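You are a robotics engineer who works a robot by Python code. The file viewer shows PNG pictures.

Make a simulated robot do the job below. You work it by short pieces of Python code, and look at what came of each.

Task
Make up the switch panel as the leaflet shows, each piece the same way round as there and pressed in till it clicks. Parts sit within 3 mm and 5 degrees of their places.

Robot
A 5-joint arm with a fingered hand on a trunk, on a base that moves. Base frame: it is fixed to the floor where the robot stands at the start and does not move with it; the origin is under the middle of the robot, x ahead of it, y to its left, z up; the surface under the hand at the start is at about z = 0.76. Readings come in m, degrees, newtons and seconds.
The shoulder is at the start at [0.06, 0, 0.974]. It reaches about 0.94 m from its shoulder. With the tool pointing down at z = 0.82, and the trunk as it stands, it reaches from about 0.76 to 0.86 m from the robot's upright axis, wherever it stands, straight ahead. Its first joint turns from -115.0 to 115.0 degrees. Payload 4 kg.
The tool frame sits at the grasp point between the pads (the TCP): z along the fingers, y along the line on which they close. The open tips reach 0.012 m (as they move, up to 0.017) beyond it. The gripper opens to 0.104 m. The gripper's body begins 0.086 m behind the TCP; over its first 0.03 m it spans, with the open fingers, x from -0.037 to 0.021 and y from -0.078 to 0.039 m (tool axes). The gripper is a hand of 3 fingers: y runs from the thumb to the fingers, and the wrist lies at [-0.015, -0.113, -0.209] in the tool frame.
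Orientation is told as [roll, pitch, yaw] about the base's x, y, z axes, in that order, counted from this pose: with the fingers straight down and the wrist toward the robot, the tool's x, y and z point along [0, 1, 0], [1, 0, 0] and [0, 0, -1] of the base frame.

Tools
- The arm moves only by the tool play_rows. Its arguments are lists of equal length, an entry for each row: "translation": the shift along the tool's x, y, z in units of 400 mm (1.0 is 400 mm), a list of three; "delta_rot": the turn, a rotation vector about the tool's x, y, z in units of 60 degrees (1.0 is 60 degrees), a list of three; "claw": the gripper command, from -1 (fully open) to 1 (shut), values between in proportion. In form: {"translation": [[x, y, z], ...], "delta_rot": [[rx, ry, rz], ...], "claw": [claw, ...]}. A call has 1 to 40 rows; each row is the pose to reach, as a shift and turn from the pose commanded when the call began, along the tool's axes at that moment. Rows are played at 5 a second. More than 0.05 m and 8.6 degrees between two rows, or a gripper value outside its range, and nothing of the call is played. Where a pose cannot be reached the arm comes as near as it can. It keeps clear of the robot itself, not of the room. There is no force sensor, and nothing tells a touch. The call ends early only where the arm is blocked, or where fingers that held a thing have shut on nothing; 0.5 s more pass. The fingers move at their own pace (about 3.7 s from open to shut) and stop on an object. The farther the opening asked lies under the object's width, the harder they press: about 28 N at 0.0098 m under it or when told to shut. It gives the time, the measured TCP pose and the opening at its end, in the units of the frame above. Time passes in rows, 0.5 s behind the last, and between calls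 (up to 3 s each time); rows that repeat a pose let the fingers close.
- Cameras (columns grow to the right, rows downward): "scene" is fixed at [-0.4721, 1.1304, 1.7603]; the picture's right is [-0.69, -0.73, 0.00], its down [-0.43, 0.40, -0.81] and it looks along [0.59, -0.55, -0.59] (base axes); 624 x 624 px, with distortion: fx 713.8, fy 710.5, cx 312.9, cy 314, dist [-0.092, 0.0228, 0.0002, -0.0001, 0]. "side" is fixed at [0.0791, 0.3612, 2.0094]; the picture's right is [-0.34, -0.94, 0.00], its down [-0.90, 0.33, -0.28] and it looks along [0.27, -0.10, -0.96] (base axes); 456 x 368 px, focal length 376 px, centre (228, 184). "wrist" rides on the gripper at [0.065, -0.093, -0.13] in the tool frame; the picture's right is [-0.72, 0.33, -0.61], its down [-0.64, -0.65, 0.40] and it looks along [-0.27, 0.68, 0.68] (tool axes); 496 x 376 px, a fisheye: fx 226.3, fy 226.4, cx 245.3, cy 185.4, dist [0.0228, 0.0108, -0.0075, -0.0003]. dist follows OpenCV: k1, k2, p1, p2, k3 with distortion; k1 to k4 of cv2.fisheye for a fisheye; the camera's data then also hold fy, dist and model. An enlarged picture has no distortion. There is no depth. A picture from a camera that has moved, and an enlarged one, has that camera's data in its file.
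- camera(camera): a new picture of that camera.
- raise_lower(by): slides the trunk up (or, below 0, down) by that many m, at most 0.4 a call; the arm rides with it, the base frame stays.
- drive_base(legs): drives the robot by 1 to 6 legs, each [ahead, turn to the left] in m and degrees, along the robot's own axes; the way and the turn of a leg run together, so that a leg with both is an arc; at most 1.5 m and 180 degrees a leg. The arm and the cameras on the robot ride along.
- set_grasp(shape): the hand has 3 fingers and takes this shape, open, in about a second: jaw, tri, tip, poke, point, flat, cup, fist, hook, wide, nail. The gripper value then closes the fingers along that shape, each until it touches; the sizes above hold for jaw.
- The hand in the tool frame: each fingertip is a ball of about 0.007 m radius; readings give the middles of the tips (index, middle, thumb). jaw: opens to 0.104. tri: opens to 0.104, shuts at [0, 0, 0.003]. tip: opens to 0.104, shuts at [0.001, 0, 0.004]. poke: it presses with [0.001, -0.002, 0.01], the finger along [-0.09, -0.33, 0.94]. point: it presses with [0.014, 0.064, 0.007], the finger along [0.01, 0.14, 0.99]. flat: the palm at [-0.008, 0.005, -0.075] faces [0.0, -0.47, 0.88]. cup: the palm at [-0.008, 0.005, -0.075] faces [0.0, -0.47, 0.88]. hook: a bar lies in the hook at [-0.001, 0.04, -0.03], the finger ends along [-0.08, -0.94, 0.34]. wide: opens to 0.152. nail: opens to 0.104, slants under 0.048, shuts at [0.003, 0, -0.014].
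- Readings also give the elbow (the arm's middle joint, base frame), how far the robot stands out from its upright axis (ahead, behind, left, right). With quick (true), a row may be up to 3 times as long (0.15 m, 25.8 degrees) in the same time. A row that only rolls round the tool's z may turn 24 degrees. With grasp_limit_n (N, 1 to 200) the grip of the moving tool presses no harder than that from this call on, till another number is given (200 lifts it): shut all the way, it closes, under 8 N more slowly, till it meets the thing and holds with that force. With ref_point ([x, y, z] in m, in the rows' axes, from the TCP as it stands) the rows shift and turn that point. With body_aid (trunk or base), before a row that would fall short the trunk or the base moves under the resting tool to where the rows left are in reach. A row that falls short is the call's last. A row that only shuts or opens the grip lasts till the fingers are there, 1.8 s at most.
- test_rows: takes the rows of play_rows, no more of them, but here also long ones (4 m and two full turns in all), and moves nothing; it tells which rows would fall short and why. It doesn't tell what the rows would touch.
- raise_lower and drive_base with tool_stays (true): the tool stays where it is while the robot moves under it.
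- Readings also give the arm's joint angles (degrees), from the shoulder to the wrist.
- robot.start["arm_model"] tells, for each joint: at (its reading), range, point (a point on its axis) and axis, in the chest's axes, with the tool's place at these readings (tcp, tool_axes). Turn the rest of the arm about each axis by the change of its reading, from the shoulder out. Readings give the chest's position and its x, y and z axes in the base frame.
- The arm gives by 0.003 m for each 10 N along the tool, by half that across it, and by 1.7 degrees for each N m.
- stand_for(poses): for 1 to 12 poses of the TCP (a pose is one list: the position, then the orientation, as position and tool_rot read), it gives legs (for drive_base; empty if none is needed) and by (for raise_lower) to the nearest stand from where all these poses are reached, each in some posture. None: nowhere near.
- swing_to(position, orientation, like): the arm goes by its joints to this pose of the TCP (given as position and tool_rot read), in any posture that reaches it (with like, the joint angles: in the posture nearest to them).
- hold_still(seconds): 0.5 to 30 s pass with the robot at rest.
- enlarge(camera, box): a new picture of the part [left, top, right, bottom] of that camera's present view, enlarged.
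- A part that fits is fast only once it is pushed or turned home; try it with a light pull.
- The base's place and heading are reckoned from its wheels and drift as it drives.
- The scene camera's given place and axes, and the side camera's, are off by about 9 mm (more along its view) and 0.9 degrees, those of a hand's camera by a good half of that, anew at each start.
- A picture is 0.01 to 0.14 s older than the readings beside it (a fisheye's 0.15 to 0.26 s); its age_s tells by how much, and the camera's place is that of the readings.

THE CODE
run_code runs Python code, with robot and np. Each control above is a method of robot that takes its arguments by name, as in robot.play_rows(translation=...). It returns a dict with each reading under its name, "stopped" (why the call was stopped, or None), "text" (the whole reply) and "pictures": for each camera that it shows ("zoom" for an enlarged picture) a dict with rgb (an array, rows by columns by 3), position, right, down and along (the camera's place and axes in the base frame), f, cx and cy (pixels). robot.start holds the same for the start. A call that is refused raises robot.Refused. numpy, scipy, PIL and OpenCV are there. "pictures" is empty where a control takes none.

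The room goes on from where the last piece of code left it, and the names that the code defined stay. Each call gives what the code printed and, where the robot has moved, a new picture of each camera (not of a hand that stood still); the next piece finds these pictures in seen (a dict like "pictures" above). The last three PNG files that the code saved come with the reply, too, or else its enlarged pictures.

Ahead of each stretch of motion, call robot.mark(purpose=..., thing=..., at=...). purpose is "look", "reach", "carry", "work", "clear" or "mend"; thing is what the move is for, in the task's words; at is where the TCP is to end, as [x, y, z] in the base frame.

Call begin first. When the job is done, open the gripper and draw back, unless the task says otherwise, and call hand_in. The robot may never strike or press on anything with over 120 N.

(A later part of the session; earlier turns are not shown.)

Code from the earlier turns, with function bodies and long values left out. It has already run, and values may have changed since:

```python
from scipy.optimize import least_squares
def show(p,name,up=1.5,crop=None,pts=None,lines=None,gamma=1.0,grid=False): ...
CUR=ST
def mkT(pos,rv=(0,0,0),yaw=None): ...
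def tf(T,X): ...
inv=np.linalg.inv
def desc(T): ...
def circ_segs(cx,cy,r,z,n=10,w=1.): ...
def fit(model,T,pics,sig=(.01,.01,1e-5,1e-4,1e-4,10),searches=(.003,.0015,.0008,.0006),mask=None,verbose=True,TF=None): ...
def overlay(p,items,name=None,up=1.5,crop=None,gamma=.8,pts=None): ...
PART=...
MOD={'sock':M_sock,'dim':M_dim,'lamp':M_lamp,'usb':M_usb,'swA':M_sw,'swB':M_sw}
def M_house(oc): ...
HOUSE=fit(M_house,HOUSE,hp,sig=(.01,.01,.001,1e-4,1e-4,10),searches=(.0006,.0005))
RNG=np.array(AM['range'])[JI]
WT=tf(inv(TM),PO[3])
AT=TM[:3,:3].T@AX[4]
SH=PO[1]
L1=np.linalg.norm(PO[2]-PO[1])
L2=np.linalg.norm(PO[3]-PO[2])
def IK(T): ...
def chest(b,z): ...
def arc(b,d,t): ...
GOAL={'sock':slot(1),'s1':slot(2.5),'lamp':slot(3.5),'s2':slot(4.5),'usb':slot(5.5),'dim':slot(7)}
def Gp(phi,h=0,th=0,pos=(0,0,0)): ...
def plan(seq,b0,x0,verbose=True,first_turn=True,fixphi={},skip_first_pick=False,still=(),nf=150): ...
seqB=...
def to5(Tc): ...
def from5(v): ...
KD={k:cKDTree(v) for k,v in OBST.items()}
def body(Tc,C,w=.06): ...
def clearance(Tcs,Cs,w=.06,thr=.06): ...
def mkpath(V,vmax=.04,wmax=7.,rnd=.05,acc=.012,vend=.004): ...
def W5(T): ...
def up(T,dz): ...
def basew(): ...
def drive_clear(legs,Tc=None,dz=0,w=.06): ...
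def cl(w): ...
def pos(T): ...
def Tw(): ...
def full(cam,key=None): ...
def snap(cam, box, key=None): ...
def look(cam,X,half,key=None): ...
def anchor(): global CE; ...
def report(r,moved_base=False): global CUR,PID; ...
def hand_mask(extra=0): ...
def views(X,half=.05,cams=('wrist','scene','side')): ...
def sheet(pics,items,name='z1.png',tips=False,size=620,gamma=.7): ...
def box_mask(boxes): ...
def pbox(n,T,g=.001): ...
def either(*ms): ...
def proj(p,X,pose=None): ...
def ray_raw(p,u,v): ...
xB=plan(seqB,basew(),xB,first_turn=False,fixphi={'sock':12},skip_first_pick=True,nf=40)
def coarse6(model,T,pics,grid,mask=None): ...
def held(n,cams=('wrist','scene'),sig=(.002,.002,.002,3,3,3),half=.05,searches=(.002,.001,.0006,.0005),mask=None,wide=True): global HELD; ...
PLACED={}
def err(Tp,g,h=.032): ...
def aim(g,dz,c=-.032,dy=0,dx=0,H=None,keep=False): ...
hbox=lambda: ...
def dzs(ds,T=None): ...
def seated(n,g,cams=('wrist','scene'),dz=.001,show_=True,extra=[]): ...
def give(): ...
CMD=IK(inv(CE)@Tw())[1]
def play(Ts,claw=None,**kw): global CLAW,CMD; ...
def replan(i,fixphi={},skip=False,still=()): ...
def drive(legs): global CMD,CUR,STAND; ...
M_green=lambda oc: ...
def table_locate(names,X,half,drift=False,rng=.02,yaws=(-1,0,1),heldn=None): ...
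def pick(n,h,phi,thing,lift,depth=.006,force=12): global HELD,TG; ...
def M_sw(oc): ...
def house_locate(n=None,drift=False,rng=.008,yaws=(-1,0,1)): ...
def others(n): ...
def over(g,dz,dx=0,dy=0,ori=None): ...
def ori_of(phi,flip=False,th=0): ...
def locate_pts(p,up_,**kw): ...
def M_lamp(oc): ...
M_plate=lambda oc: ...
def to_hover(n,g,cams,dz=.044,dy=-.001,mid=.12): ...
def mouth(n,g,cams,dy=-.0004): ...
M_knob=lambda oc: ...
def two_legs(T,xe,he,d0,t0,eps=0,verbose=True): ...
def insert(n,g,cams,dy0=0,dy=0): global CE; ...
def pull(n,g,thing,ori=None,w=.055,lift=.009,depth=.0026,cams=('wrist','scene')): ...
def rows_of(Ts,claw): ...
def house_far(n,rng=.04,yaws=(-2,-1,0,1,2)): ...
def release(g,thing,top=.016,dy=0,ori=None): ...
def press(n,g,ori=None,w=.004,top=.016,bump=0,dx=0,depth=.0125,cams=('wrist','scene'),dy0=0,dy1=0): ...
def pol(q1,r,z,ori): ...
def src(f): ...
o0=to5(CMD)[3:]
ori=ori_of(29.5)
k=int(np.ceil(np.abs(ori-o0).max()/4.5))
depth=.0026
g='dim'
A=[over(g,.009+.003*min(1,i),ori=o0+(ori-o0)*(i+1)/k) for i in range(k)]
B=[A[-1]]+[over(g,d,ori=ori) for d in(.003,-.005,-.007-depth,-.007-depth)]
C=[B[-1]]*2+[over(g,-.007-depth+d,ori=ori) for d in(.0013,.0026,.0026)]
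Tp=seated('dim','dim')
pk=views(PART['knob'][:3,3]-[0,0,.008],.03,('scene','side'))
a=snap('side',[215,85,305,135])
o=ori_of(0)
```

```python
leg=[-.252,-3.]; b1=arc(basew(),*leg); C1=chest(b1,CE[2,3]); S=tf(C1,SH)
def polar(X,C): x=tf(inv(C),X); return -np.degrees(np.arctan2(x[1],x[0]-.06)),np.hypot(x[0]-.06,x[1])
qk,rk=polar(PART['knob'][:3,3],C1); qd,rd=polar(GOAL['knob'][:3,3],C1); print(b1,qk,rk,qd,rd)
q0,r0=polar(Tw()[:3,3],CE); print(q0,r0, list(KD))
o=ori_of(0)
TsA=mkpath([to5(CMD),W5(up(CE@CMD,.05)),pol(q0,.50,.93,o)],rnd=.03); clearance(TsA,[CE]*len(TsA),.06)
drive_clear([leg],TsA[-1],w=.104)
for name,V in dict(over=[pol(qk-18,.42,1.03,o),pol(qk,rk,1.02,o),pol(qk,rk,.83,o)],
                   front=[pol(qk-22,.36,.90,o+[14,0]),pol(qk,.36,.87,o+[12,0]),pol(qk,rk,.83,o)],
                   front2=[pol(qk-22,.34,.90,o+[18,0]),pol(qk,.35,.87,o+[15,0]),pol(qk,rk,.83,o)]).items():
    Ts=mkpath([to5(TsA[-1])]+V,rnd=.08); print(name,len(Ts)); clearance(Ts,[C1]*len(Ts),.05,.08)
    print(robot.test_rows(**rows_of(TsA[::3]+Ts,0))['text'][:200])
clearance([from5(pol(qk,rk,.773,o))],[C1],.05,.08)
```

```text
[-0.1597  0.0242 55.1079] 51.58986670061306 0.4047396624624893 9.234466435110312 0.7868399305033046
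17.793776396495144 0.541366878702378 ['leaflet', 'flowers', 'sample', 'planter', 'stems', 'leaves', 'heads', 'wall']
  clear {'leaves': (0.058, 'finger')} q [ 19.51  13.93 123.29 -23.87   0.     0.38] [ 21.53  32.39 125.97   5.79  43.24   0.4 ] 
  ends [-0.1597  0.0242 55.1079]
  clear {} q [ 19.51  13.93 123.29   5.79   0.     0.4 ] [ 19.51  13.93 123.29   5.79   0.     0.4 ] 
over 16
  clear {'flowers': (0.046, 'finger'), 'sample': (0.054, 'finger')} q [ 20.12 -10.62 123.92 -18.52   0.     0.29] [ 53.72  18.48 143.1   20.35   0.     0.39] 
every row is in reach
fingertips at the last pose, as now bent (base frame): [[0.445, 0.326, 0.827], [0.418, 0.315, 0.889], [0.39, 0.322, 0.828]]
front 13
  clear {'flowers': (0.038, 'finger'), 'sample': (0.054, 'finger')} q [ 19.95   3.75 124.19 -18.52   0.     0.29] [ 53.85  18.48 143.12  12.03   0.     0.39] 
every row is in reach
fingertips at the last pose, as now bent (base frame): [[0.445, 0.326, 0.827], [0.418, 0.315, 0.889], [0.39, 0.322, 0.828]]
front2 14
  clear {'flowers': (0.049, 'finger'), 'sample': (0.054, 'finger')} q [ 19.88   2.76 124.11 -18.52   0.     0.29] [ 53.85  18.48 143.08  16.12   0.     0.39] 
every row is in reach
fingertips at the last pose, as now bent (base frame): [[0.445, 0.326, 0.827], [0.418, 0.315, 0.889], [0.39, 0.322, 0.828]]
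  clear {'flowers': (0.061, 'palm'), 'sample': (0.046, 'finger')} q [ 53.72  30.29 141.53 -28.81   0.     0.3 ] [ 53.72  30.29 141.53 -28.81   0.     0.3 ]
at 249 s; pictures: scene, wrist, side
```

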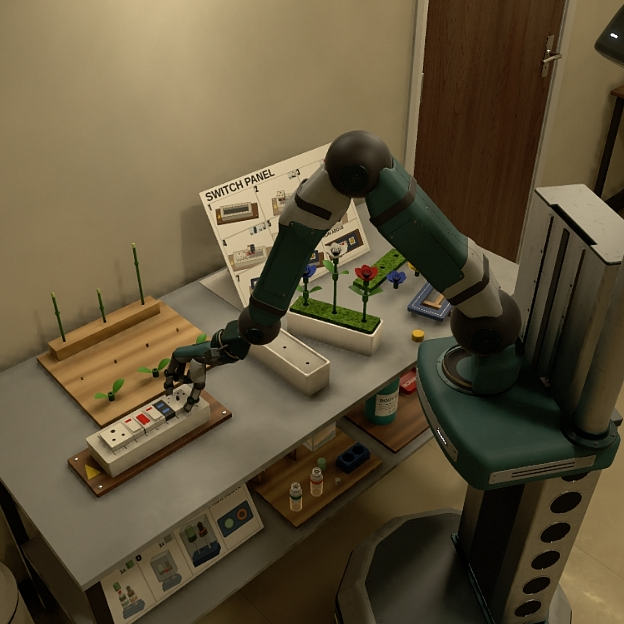

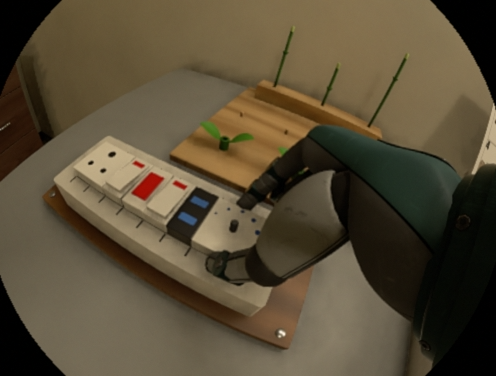

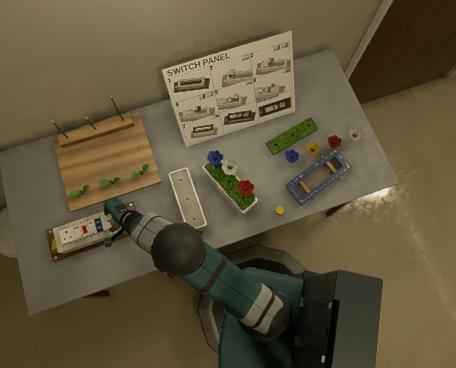

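```python
TsA=mkpath([to5(CMD),W5(up(CE@CMD,.05)),pol(q0,.46,.91,o+[5,0])],rnd=.03); clearance(TsA,[CE]*len(TsA),.06); print(drive_clear([leg],TsA[-1],w=.104))
robot.mark(purpose='clear',thing='dimmer module',at=pos(CE@TsA[-1]))
play([CMD]+TsA,cl(.06))
robot.mark(purpose='reach',thing='dimmer knob',at=pos(PART['knob']))
report(robot.set_grasp(shape='jaw')); CLAW=-1
drive([leg])
pw,pa,items=table_locate(['knob','cover'],PART['knob'][:3,3],.1,drift=True) if False else (full('wrist'),None,None)
overlay(pw,[(M_house,HOUSE),(M_plate,HOUSE)],'z1.png',up=2)
```

```text
clear {'leaves': (0.057, 'finger')} q [ 19.66  12.41 125.5  -23.98   0.     0.37] [ 21.53  32.52 127.85   7.74  43.24   0.38] 
  ends [-0.1597  0.0242 55.1079]
  clear {} q [ 19.66  12.41 127.85   7.74   0.     0.37] [ 19.66  12.41 127.85   7.74   0.     0.37] 
({}, np.False_)
t 252.5 stopped None world [0.3599 0.5832 0.9126] [ 0.2  4.9 38.2] w 0.0625 q [ 19.7  12.3 127.7   7.9   0.4] meas-cmd mm [-1.8 -0.3  1. ] deg [0.1 0.1 0.3] chest z 1.0538 tips [0.0, 0.0366, 0.004] [0.0003, -0.0376, 0.0029]
t 253.4 stopped None world [0.36   0.5835 0.9125] [ 0.3  4.9 38.1] w 0.0924 q [ 19.7  12.3 127.7   7.9   0.5] meas-cmd mm [-1.7 -0.1  0.8] deg [0.1 0.2 0.3] chest z 1.0538 tips [0.0061, 0.0577, 0.0032] [0.0005, -0.0585, 0.0009]
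  FK-CMD [ 0.6 -0.2  1.2]
t 256.3 stopped None world [0.2395 0.3554 0.9124] [ 0.3  5.  35.2] w 0.096 q [ 19.7  12.3 127.8   7.8   0.5] meas-cmd mm [ 0.  0. -0.] deg [-0. -0. -0.] chest z 1.055 tips [0.0061, 0.0577, 0.0032] [-0.0003, -0.0596, 0.0004]
base [-0.1616  0.0283 54.8828] [-0.1517, 0.0211, 55.3]
at 258 s; pictures: scene, wrist, side, z1.png
```

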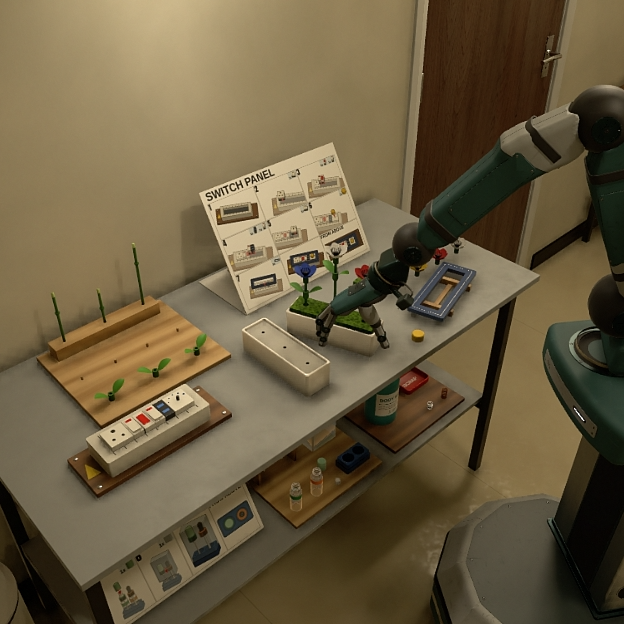

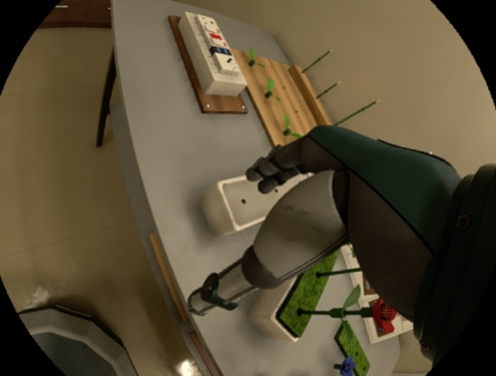

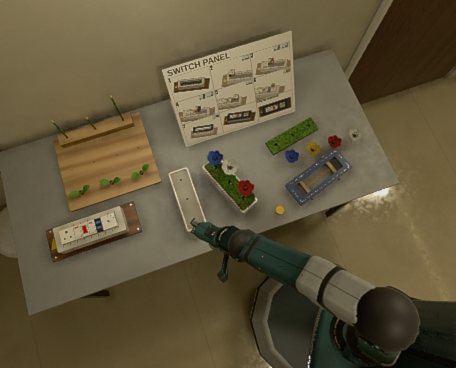

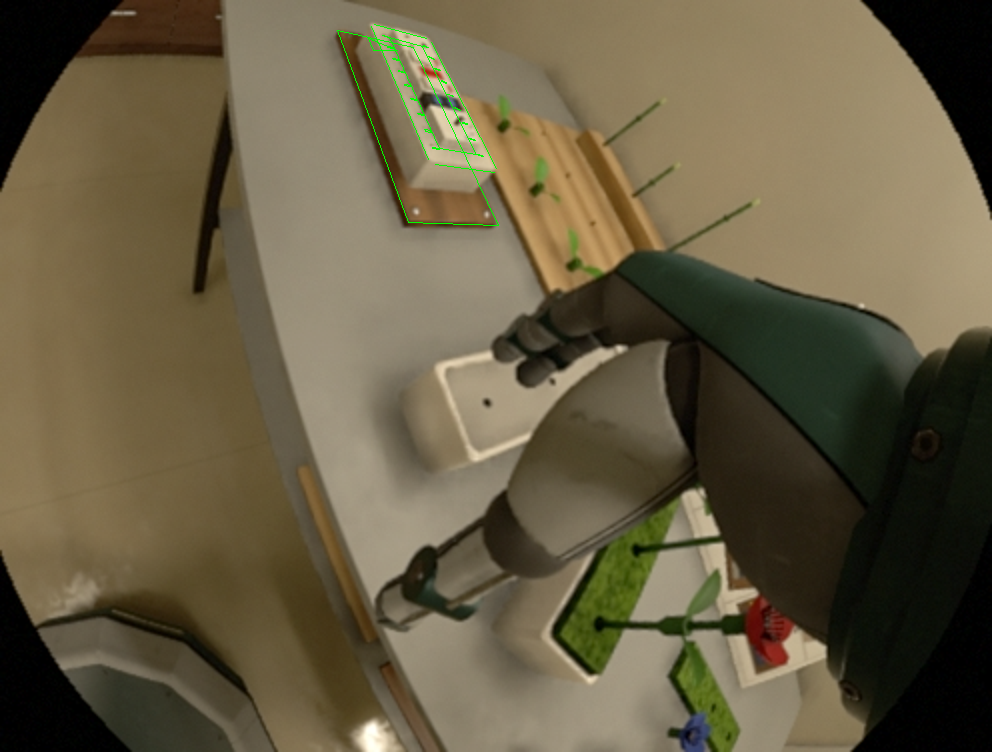

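```python
pa,items=house_far(None,rng=.015,yaws=(-1,-.5,0,.5,1))
pv=views(HOUSE[:3,3],.13,('scene','side')); sheet(pv,[],name='z1.png',size=700)
pv=views(GOAL['dim'][:3,3],.035,('scene','side'))
M_shaft=lambda oc: circ_segs(0,0,.003,0,10)+circ_segs(0,0,.0022,.010,10)
sheet(pv,[(MOD['dim'],PLACED['dim']),(M_shaft,PLACED['dim'],(255,0,0))],name='z2.png',size=600)
print(polar(PART['knob'][:3,3],CE),polar(GOAL['knob'][:3,3],CE))
```

```text
coarse -1.0 3.0 0.5 score 3.07 next 2.67
  coarse -3.0 2.0 -0.5 score 3.08 next 3.05
  fit [(1006, 819), (947, 804)] move [ 0.26 -1.29  0.12] [ 0.09 -0.01  0.2 ] sd [0.56 0.32 0.34] [0.04 0.06 0.07]
  tool [0.2402 0.3534 0.9122] [ 0.24  5.02 35.05] drift [-7.7166  5.844  -0.1862]
[-0.162   0.0278 54.6853]
(np.float64(51.78859927418924), np.float64(0.40725651153490006)) (np.float64(9.153742181008184), np.float64(0.7857445394933575))
at 264 s; pictures: z1.png, z2.png
```

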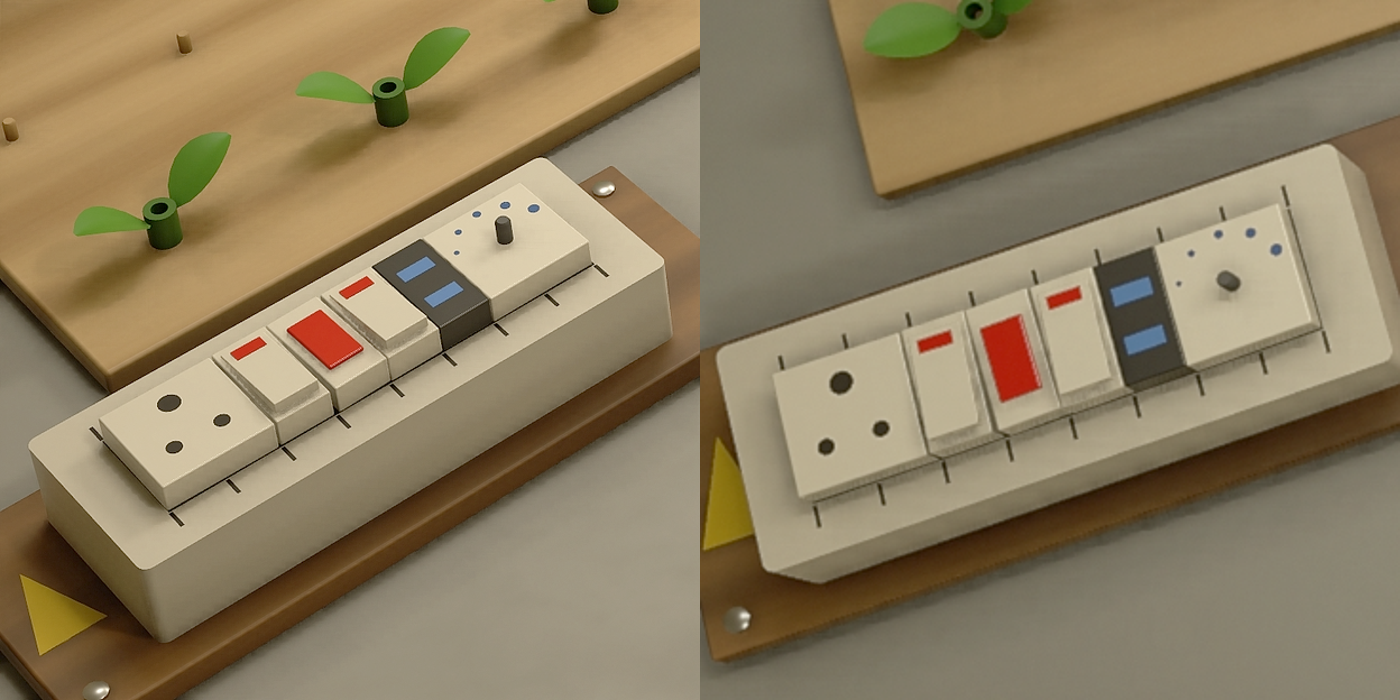

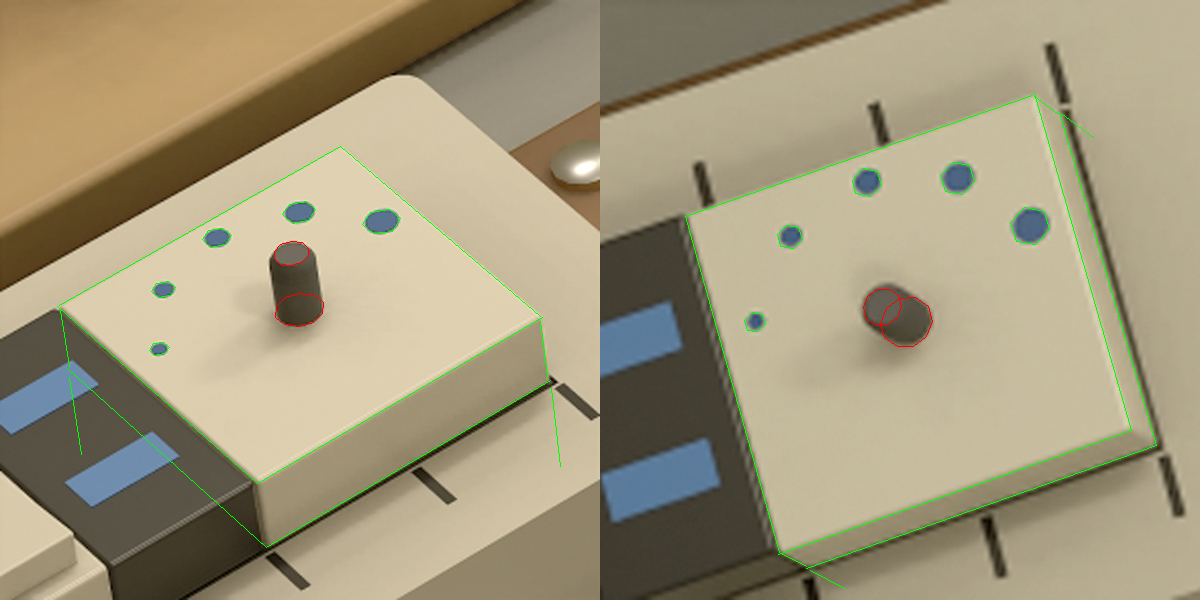

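```python
def mk_knob(R=.014,r=.0123,c=.0015,H=.016):
    def M(oc):
        S=list(circ_segs(0,0,r,0,24)); w=S[0][2]
        a0=np.arctan2(oc[1],oc[0]); b=np.arccos(R/max(np.hypot(oc[0],oc[1]),R*1.01)); P=lambda a,z,rr=R:np.array([rr*np.cos(a),rr*np.sin(a),z])
        for s in(-1,1): S.append((P(a0+s*b,-c-.001),P(a0+s*b,-H+.001),w))
        A=np.linspace(a0-b,a0+b,13)
        for u,v in zip(A,A[1:]): S.append((P(u,-H),P(v,-H),w))
        A=np.linspace(a0+b,a0-b+2*np.pi,13)
        if oc[2]>np.hypot(oc[0],oc[1])*.9:
            for u,v in zip(A,A[1:]): S.append((P(u,-c),P(v,-c),w))
        return S
    return M
MOD['knob']=mk_knob()
pk=views(PART['knob'][:3,3]-[0,0,.008],.03,('scene','side'))
Tk=fit(MOD['knob'],PART['knob'],pk,sig=(.002,.002,.0003,1e-4,1e-4,1e-4),searches=(.001,.0006,.0005)); print(desc(Tk)); PART['knob']=Tk
sheet(pk,[(MOD['knob'],Tk)],name='z2.png',size=500)
PJ=np.array([-.0018,-.0005,.0035])
def jaw_at(X,ori=o):
    v=np.r_[tf(inv(CE),X),ori]; X_=v[:3].copy()
    for i in range(3): v[:3]=X_-from5(v)[:3,:3]@PJ
    return v
qk,rk=polar(PART['knob'][:3,3],CE)
Ts=mkpath([to5(CMD),pol(qk-20,.335,.895,o+[19,0]),pol(qk,.35,.865,o+[15,0]),jaw_at(Tk[:3,3]+[0,0,.035])],rnd=.08); print(len(Ts),clearance(Ts,[CE]*len(Ts),.065,.08))
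print(robot.test_rows(**rows_of(Ts,0))['text'][:100])
robot.mark(purpose='reach',thing='dimmer knob',at=pos(up(Tk,-.0025)))
play(Ts+[Ts[-1]]*2,cl(.044))
pw=full('wrist'); pa=look('wrist',Tk[:3,3],.06); sheet([pw,pa],[(MOD['knob'],Tk),(MOD['cover'],PART['cover'])],size=600,tips=True)
```

```text
fit [(44, 28), (55, 46)] move [-0.33  0.27  0.33] [-0. -0.  0.] sd [0.07 0.08 0.11] [0. 0. 0.]
pos [0.2783 0.0985 0.7755] rpy [-0. -0.  0.]
  clear {'flowers': (0.044, 'finger'), 'sample': (0.048, 'finger')} q [ 20.2    3.77 128.6  -21.53   0.     0.29] [ 53.85  22.23 142.71  15.68   0.     0.37] 
13 ({'flowers': (0.044, 'finger'), 'sample': (0.048, 'finger')}, np.False_)
every row is in reach
fingertips at the last pose, as now bent (base frame): [[0.345, 0.103, 0.81], 
t 271.4 stopped None world [0.2787 0.101  0.814 ] [0.2 0.3 1.1] w 0.0436 q [ 53.6  21.9 142.7 -21.4   0.4] meas-cmd mm [-0.1  0.7 -0.1] deg [ 0.1  0.  -0. ] chest z 1.055 tips [0.0065, 0.0295, 0.0042] [0.0002, -0.0295, 0.003]
at 271 s; pictures: scene, wrist, side, z2.png, z1.png
```

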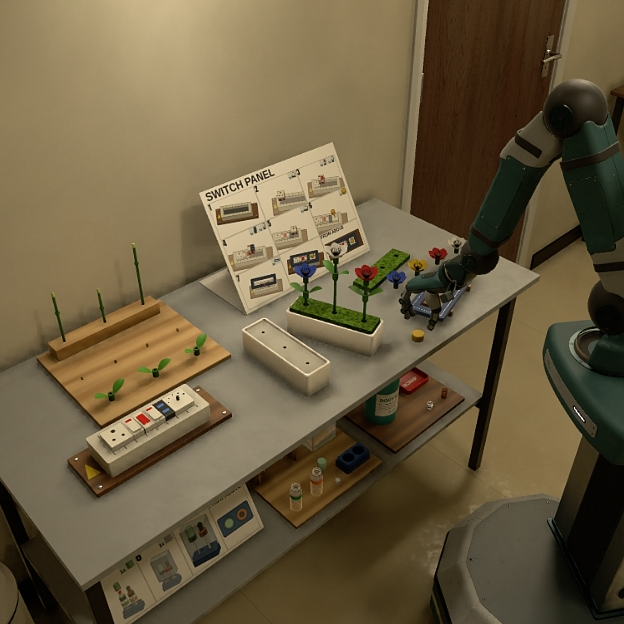

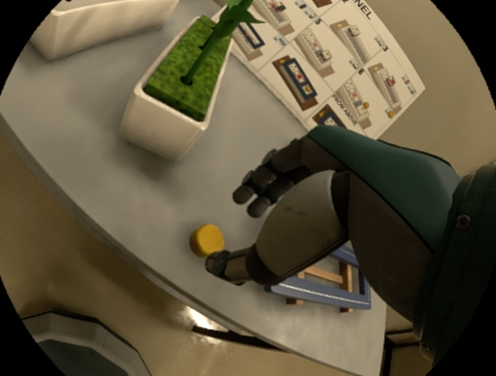

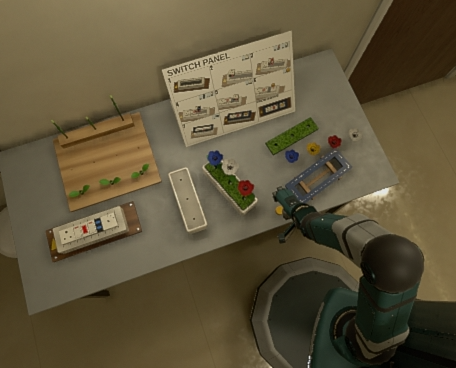

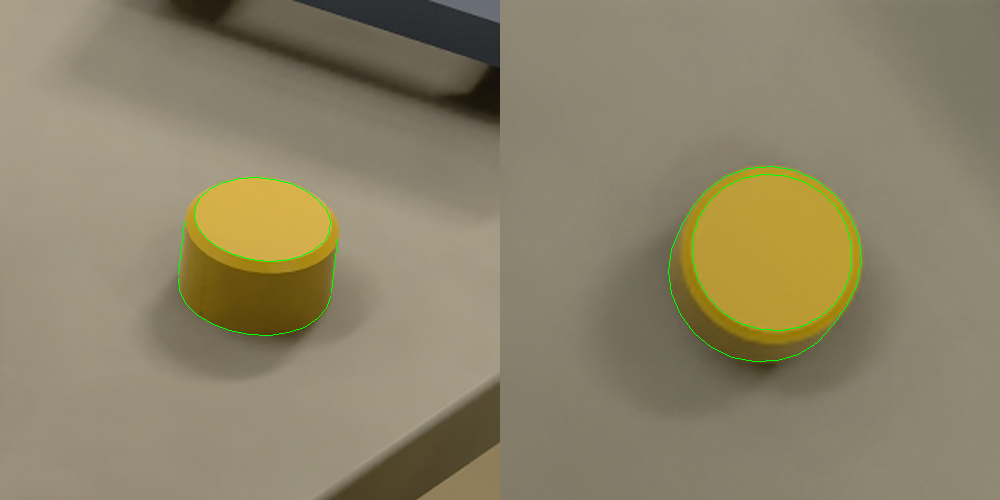

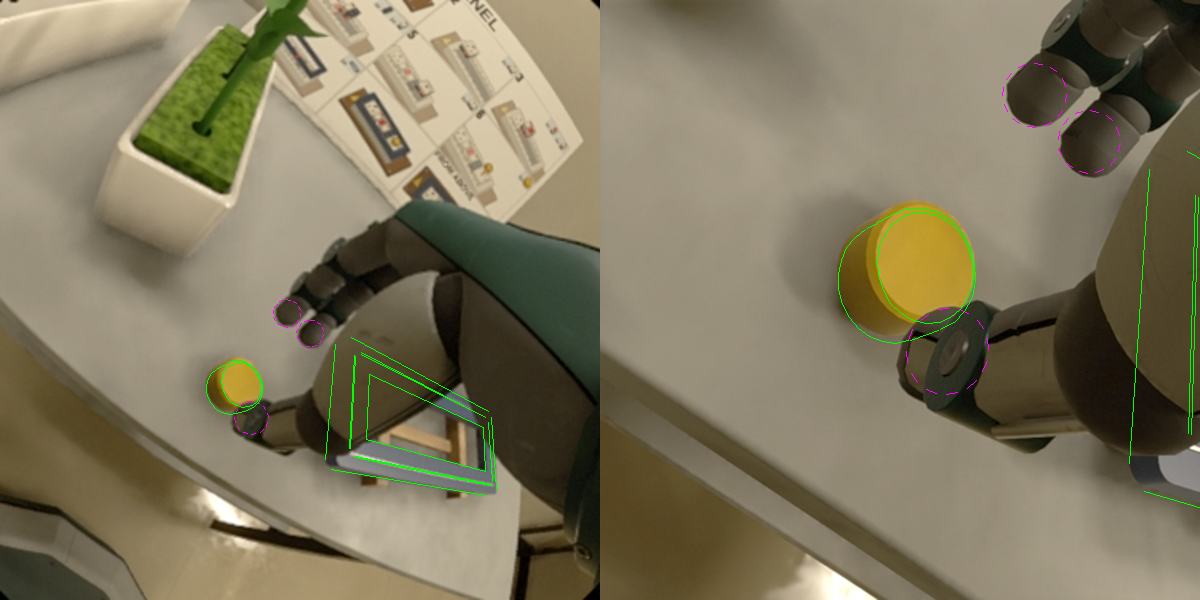

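```python
Tk2=fit(MOD['knob'],Tk,[pa],sig=(.003,.003,.0005,1e-4,1e-4,1e-4),mask=hand_mask(),searches=(.002,.001,.0006,.0005)); print(desc(Tk2))
a=snap('wrist',[265,45,325,115]); b=snap('wrist',[255,230,385,325]); c=look('scene',PART['cover'][:3,3],.13)
show(a,'z1.png',up=2.2,gamma=.8); show(b,'z2.png',up=2.2,gamma=.7); sheet([pa],[(MOD['knob'],Tk2)],name='z3.png')
```

```text
fit [(42, 31)] move [1.05 1.46 0.35] [-0. -0. -0.] sd [0.24 0.14 0.43] [0. 0. 0.]
pos [0.2794 0.1    0.7759] rpy [-0. -0. -0.]
at 271 s; pictures: z1.png, z2.png, z3.png
```

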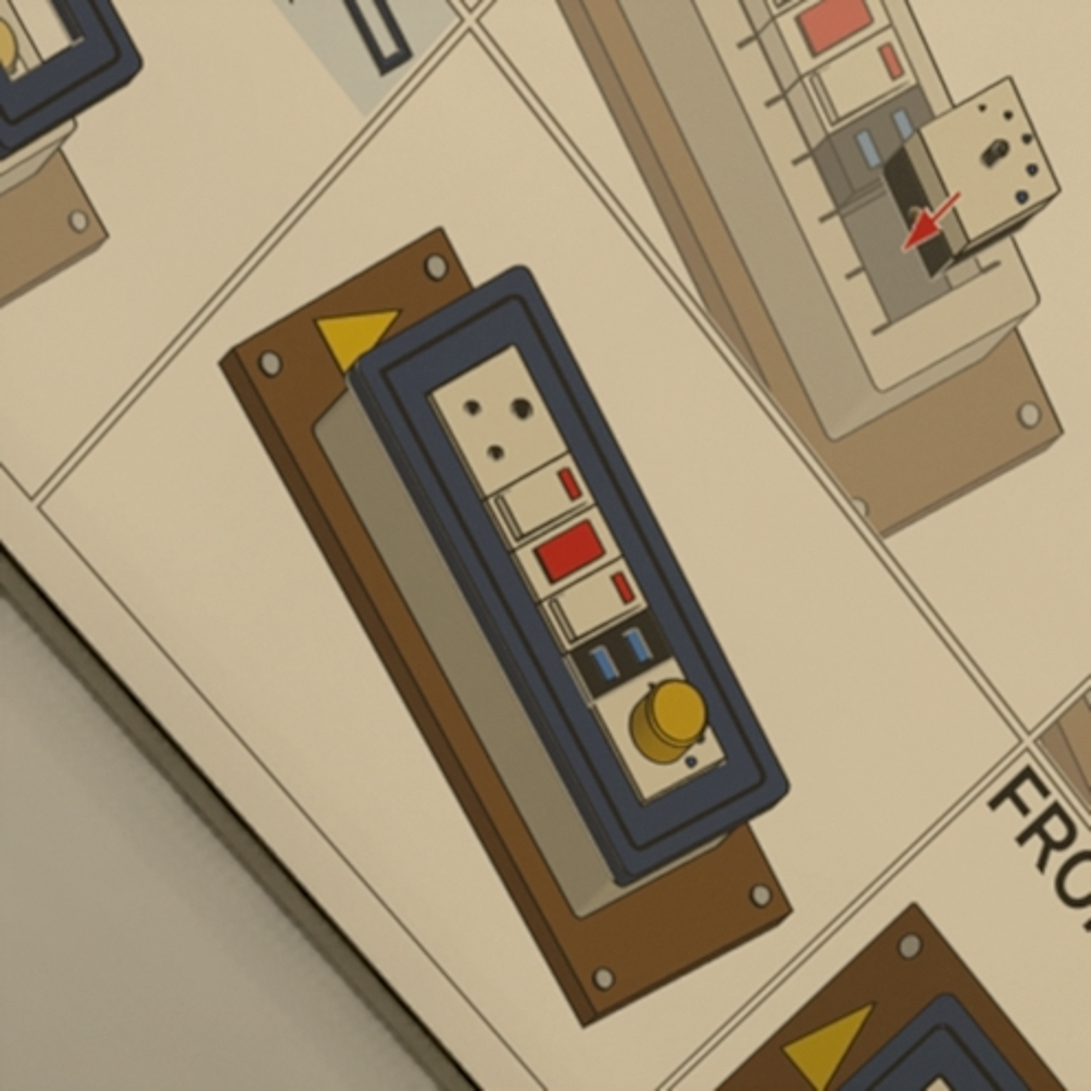

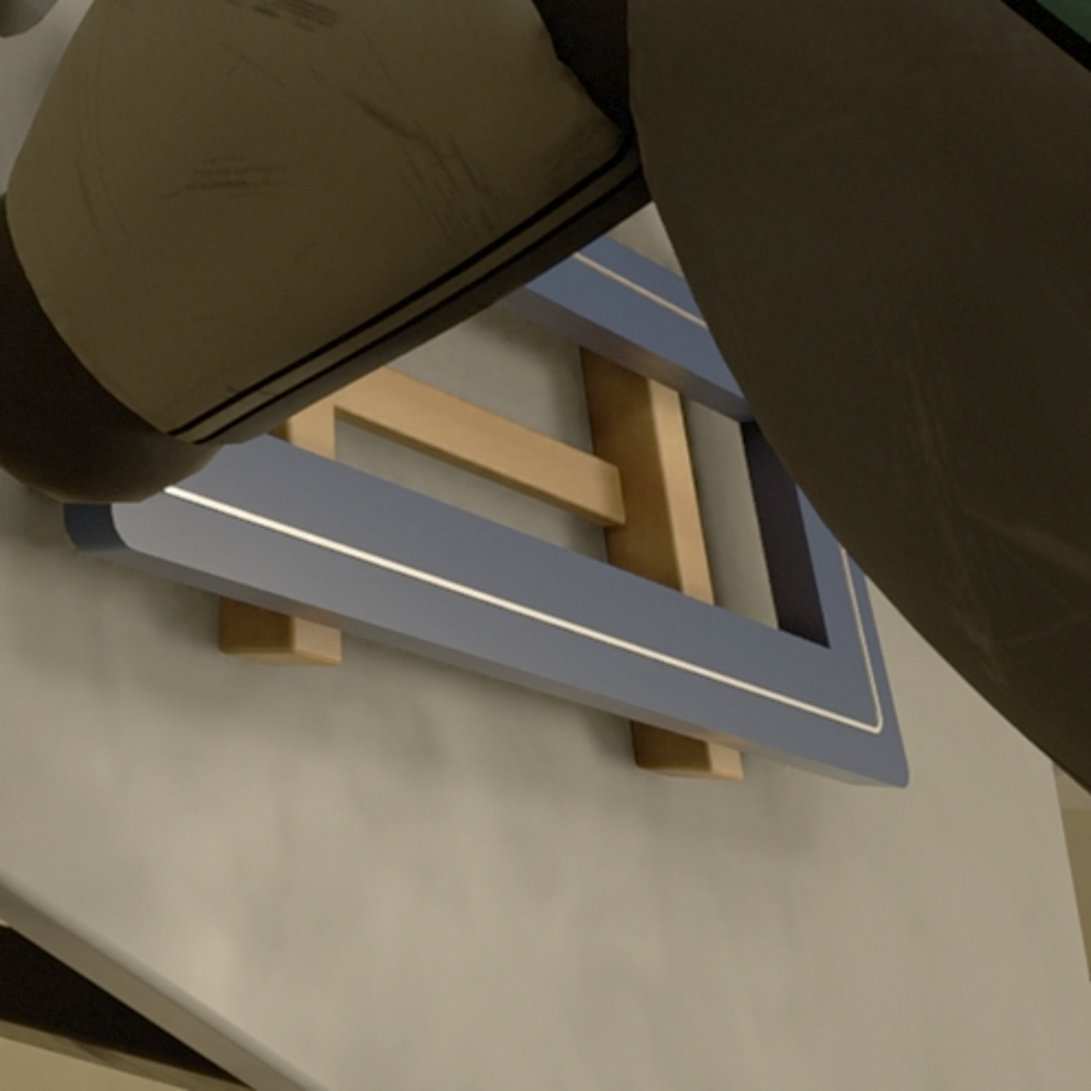

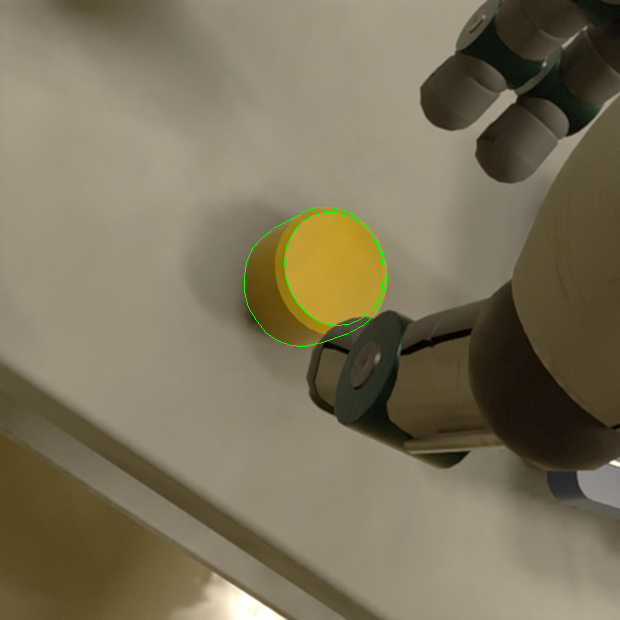

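```python
anchor()
X=Tk2[:3,3].copy(); X[2]=.7755-.006
Ts=mkpath([to5(CMD),jaw_at(X+[0,0,.02]),jaw_at(X)],vmax=.02,rnd=.02,vend=.003)
play(Ts+[Ts[-1]]*3,[CLAW]*(len(Ts)+1)+[1,1],grasp_limit_n=12)
HELD=inv(Tw())@Tk2
pk=views(Tk2[:3,3]-[0,0,.008],.04,('wrist','scene'))
Tp=fit(MOD['knob'],Tk2,pk[:1],sig=(.003,.003,.0005,1e-4,1e-4,1e-4),mask=hand_mask(),searches=(.002,.001,.0006,.0005)); print(desc(Tp),desc(inv(Tw())@Tp))
Tq=fit(MOD['knob'],Tk,pk[1:],sig=(.003,.003,.0003,1e-4,1e-4,1e-4),mask=hand_mask(),searches=(.002,.001,.0006,.0005)); print(desc(Tq)); HELD=inv(Tw())@Tp
sheet(pk,[(MOD['knob'],Tp),(MOD['knob'],Tq,(255,0,0))],tips=True); print(CUR['fingertips'])
```

```text
t 274.1 stopped None world [0.2802 0.1012 0.7727] [0.3 0.3 1.2] w 0.022 q [ 53.5  30.6 141.  -28.4   0.5] meas-cmd mm [ 0.4 -0.5 -0.3] deg [-0.   0.1 -0. ] chest z 1.055 tips [0.0061, 0.0184, 0.0032] [0.0011, -0.0181, 0.0027]
  fit [(19, 11)] move [ 3.   -0.15  0.14] [-0. -0.  0.] sd [0.4  0.2  0.49] [0. 0. 0.]
pos [0.2824 0.0998 0.776 ] rpy [-0. -0.  0.] pos [-0.0014  0.0021 -0.0033] rpy [179.73   0.28  91.22]
  fit [(14, 6)] move [ 2.7  -0.52  0.04] [-0. -0.  0.] sd [0.39 0.35 0.3 ] [0. 0. 0.]
pos [0.281  0.098  0.7755] rpy [-0. -0.  0.]
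[[0.0061, 0.0184, 0.0032], [-0.0109, 0.0166, 0.0041], [0.0011, -0.0181, 0.0027]]
at 274 s; pictures: scene, wrist, side, z1.png
```

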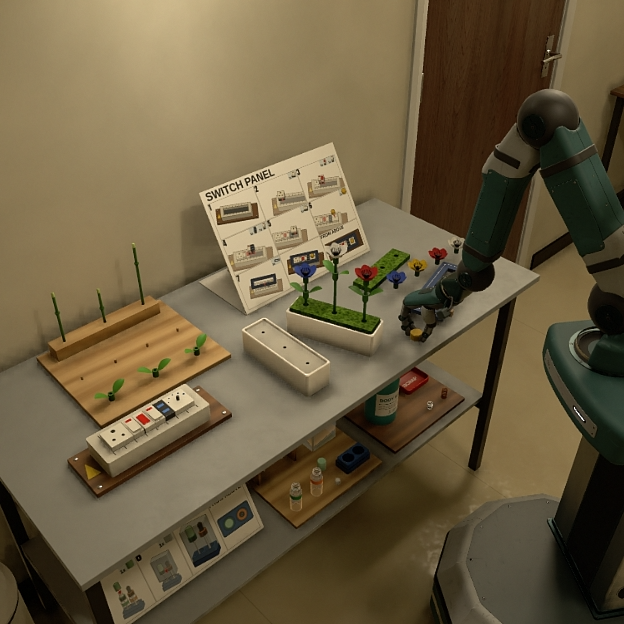

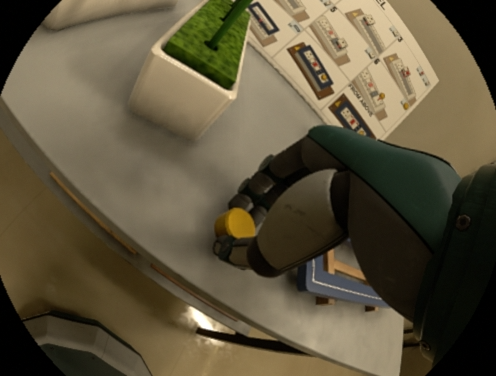

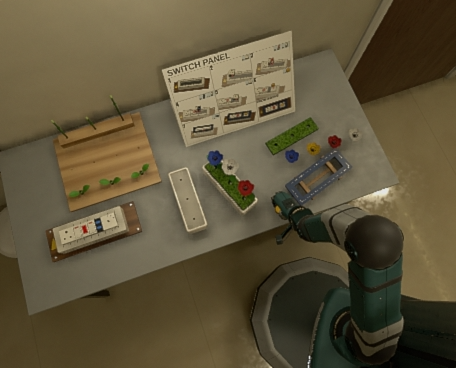

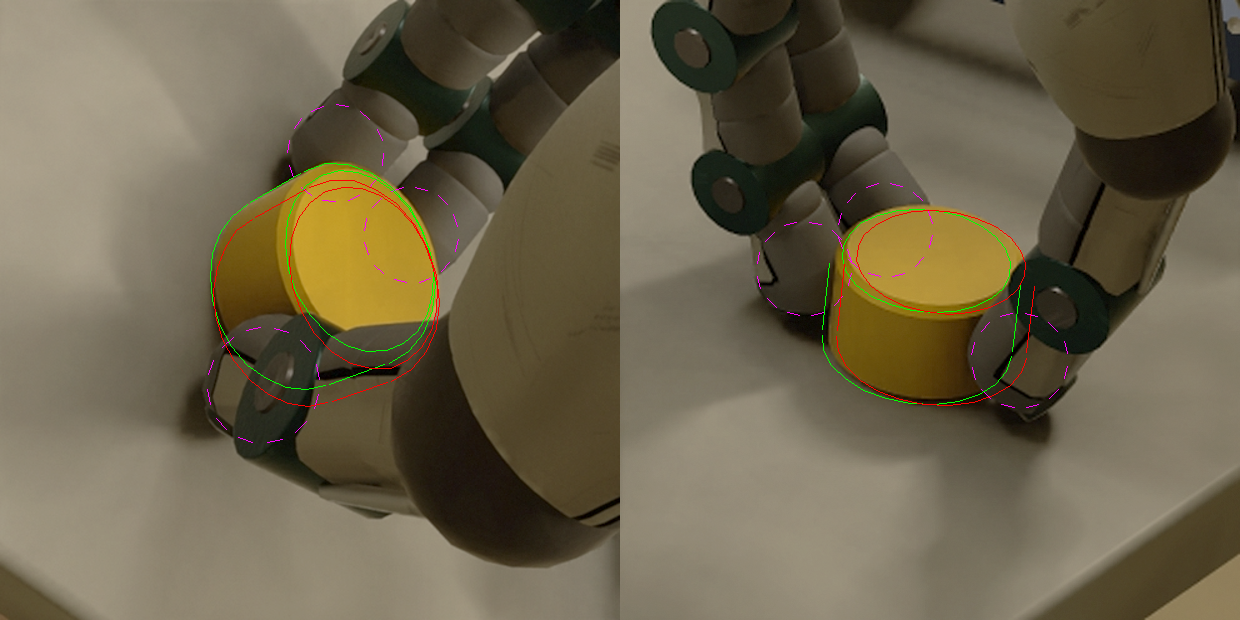

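```python
def kaim(dz,dx=0,dy=0,c=-.016,level=True):
    "5-vector that puts the held knob's bottom centre dz over its place, its axis upright"
    X=tf(inv(CE)@GOAL['knob'],[dx,dy,dz+c]); v=to5(CMD); ax=HELD[:3,2]; zc=(inv(CE))[:3,2]
    def f(v):
        T=from5(v); return np.r_[(tf(T@HELD,[0,0,c])-X)*100,((T[:3,:3]@ax-zc)[:2] if level is True else (v[3:]-(to5(CMD)[3:] if level is False else level))*.02)]
    return least_squares(f,np.r_[X,v[3:]],x_scale=[.01,.01,.01,1,1]).x
qk,rk=polar(Tw()[:3,3],CE); qd,rd=polar(GOAL['knob'][:3,3],CE)
V=[to5(CMD),W5(up(CE@CMD,.035)),pol(qk,.36,.86,o+[13,0]),pol(qk-24,.36,.895,o+[14,0]),pol(qd+3,.55,.92,o+[4,0]),kaim(.065,level=o),kaim(.018,level=o)]
Ts=mkpath(V,rnd=.07,vend=.002); b,bad=clearance(Ts,[CE]*len(Ts),.03,.08); print(len(Ts))
t=robot.test_rows(**rows_of(Ts,1))['text']; print(t[:200]); assert 'every row' in t and not bad and min(v[0] for v in b.values())>.035
robot.mark(purpose='carry',thing='dimmer knob',at=pos(up(GOAL['knob'],-.003)))
play(Ts+[Ts[-1]]*2)
house_locate('knob',True,.006); anchor()
Tp=Tw()@HELD; pk=views(Tp[:3,3]-[0,0,.014],.04); err(Tp,'knob',.016)
sheet(pk,[(MOD['knob'],Tp),(M_shaft,PLACED['dim'],(255,0,0))],size=560)
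```

```text
clear {'flowers': (0.038, 'finger'), 'sample': (0.042, 'finger')} q [ 10.18   5.26  44.92 -27.18   0.     0.29] [ 53.62  66.52 142.6   34.     0.01   0.67] 
23
every row is in reach
fingertips at the last pose, as now bent (base frame): [[0.436, 0.65, 0.85], [0.447, 0.637, 0.849], [0.413, 0.621, 0.85]]
t 279.2 stopped None world [0.4207 0.6384 0.8535] [ 0.3 -0.2 44.4] w 0.0221 q [10.3 66.7 44.2 31.9  0.6] meas-cmd mm [0.7 0.7 1.2] deg [-0.3 -0.   0.1] chest z 1.055 tips [0.0052, 0.0183, 0.004] [0.0011, -0.0181, 0.0027]
  coarse 0.0 1.0 0 score 3.49 next 2.6
  fit [(276, 184), (198, 175)] move [ 1.11 -0.02 -0.49] [-0.01 -0.03  0.03] sd [0.13 0.09 0.19] [0.07 0.07 0.08]
  tool [0.4196 0.6374 0.854 ] [ 0.36 -0.19 44.42] drift [-9.1463  5.077  -0.2151]
  vs goal: top mm [-0.43 -0.34 19.71] foot xy [-0.35 -0.23] rpy [ 0.1  -0.47 43.4 ]
at 279 s; pictures: scene, wrist, side, z1.png
```

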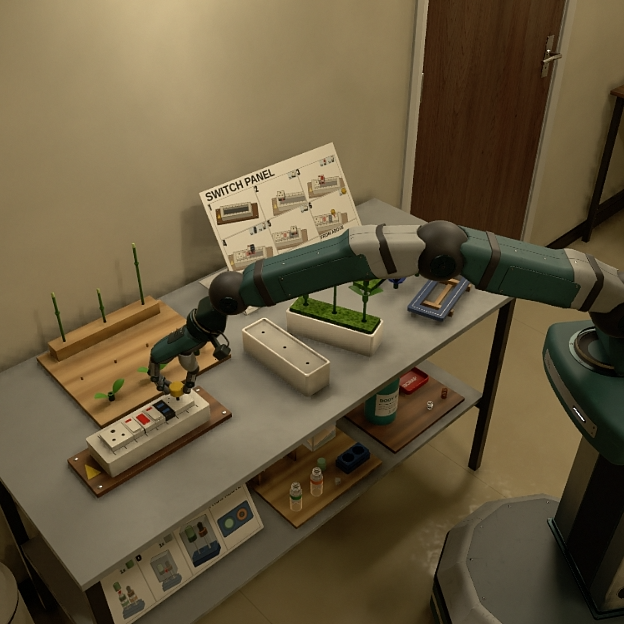

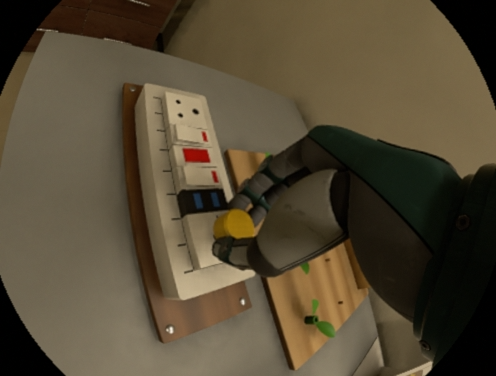

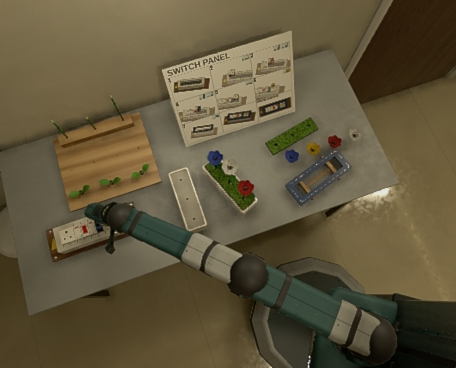

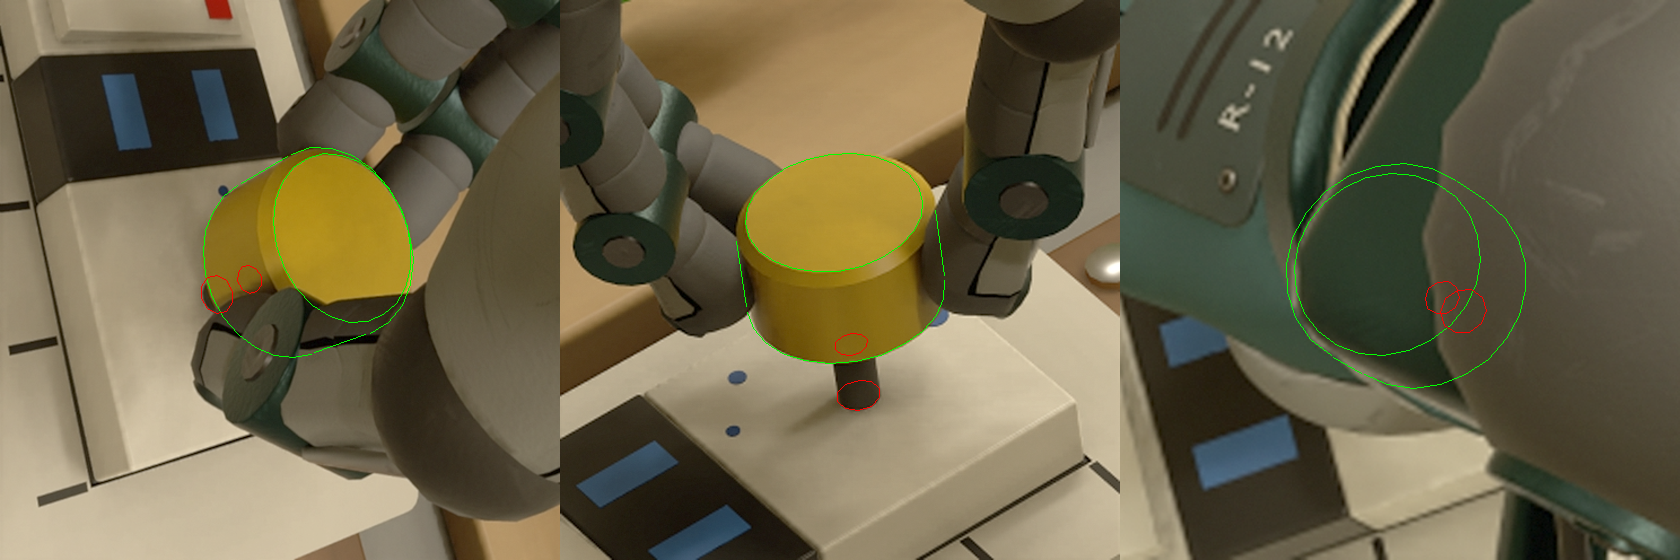

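```python
def knob_fit(T0=None,sig=(.001,.001,.001,2,2,1e-4),searches=(.001,.0006,.0005),zs=None):
    global HELD
    T0=Tw()@HELD if T0 is None else T0; pk=views(T0[:3,3]-[0,0,.012],.04,('wrist','scene')); m=hand_mask(-.003)
    if zs is not None: T0=coarse6(MOD['knob'],T0,pk,[np.array([0,0,z,0,0,0]) for z in zs],m)
    Tp=fit(MOD['knob'],T0,pk,sig=sig,mask=m,searches=searches); HELD=inv(Tw())@Tp
    E=inv(GOAL['knob'])@Tp; print('  knob top',(E[:3,3]*1e3).round(2),'foot',(tf(E,[0,0,-.016])[:2]*1e3).round(2),'axis deg',np.degrees(E[:2,2]).round(2))
    sheet(pk,[(MOD['knob'],Tp),(M_shaft,PLACED['dim'],(255,0,0))],size=560); return Tp
Tp=knob_fit()
Ts=[from5(kaim(d,level=False)) for d in(.016,.013,.011,.0102)]
play(Ts+[Ts[-1]]*2); house_locate('knob'); give(); Tp=knob_fit()
```

```text
fit [(37, 30), (45, 39)] move [-0.13  0.16  0.23] [-1.09  0.96  0.  ] sd [0.1  0.11 0.13] [0.36 0.47 0.  ]
  knob top [-0.63 -0.32 19.93] foot [-0.54 -0.61] axis deg [-0.32  1.06]
t 280.6 stopped None world [0.4199 0.6374 0.8431] [ 0.3 -0.2 44.3] w 0.022 q [10.3 67.7 44.1 31.1  0.5] meas-cmd mm [-0.3 -0.7 -1.1] deg [ 0.  -0.1  0.1] chest z 1.055 tips [0.0052, 0.0183, 0.004] [0.0011, -0.0181, 0.0027]
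  fit [(266, 190), (193, 158)] move [-0.28  0.15 -0.51] [-0.03 -0.01 -0.  ] sd [0.12 0.08 0.19] [0.07 0.07 0.07]
  tool [0.4201 0.6372 0.8437] [ 0.31 -0.17 44.35] drift [-9.1463  5.077  -0.2151]
  give mm [ 0.  -0.8 -0.6] about -2 N
  fit [(38, 34), (44, 37)] move [0.09 0.04 0.01] [ 0.11  0.14 -0.  ] sd [0.1  0.1  0.13] [0.34 0.44 0.  ]
  knob top [-0.04 -0.46  9.6 ] foot [ 0.   -0.77] axis deg [-0.16  1.14]
at 281 s; pictures: scene, wrist, side, z1.png
```

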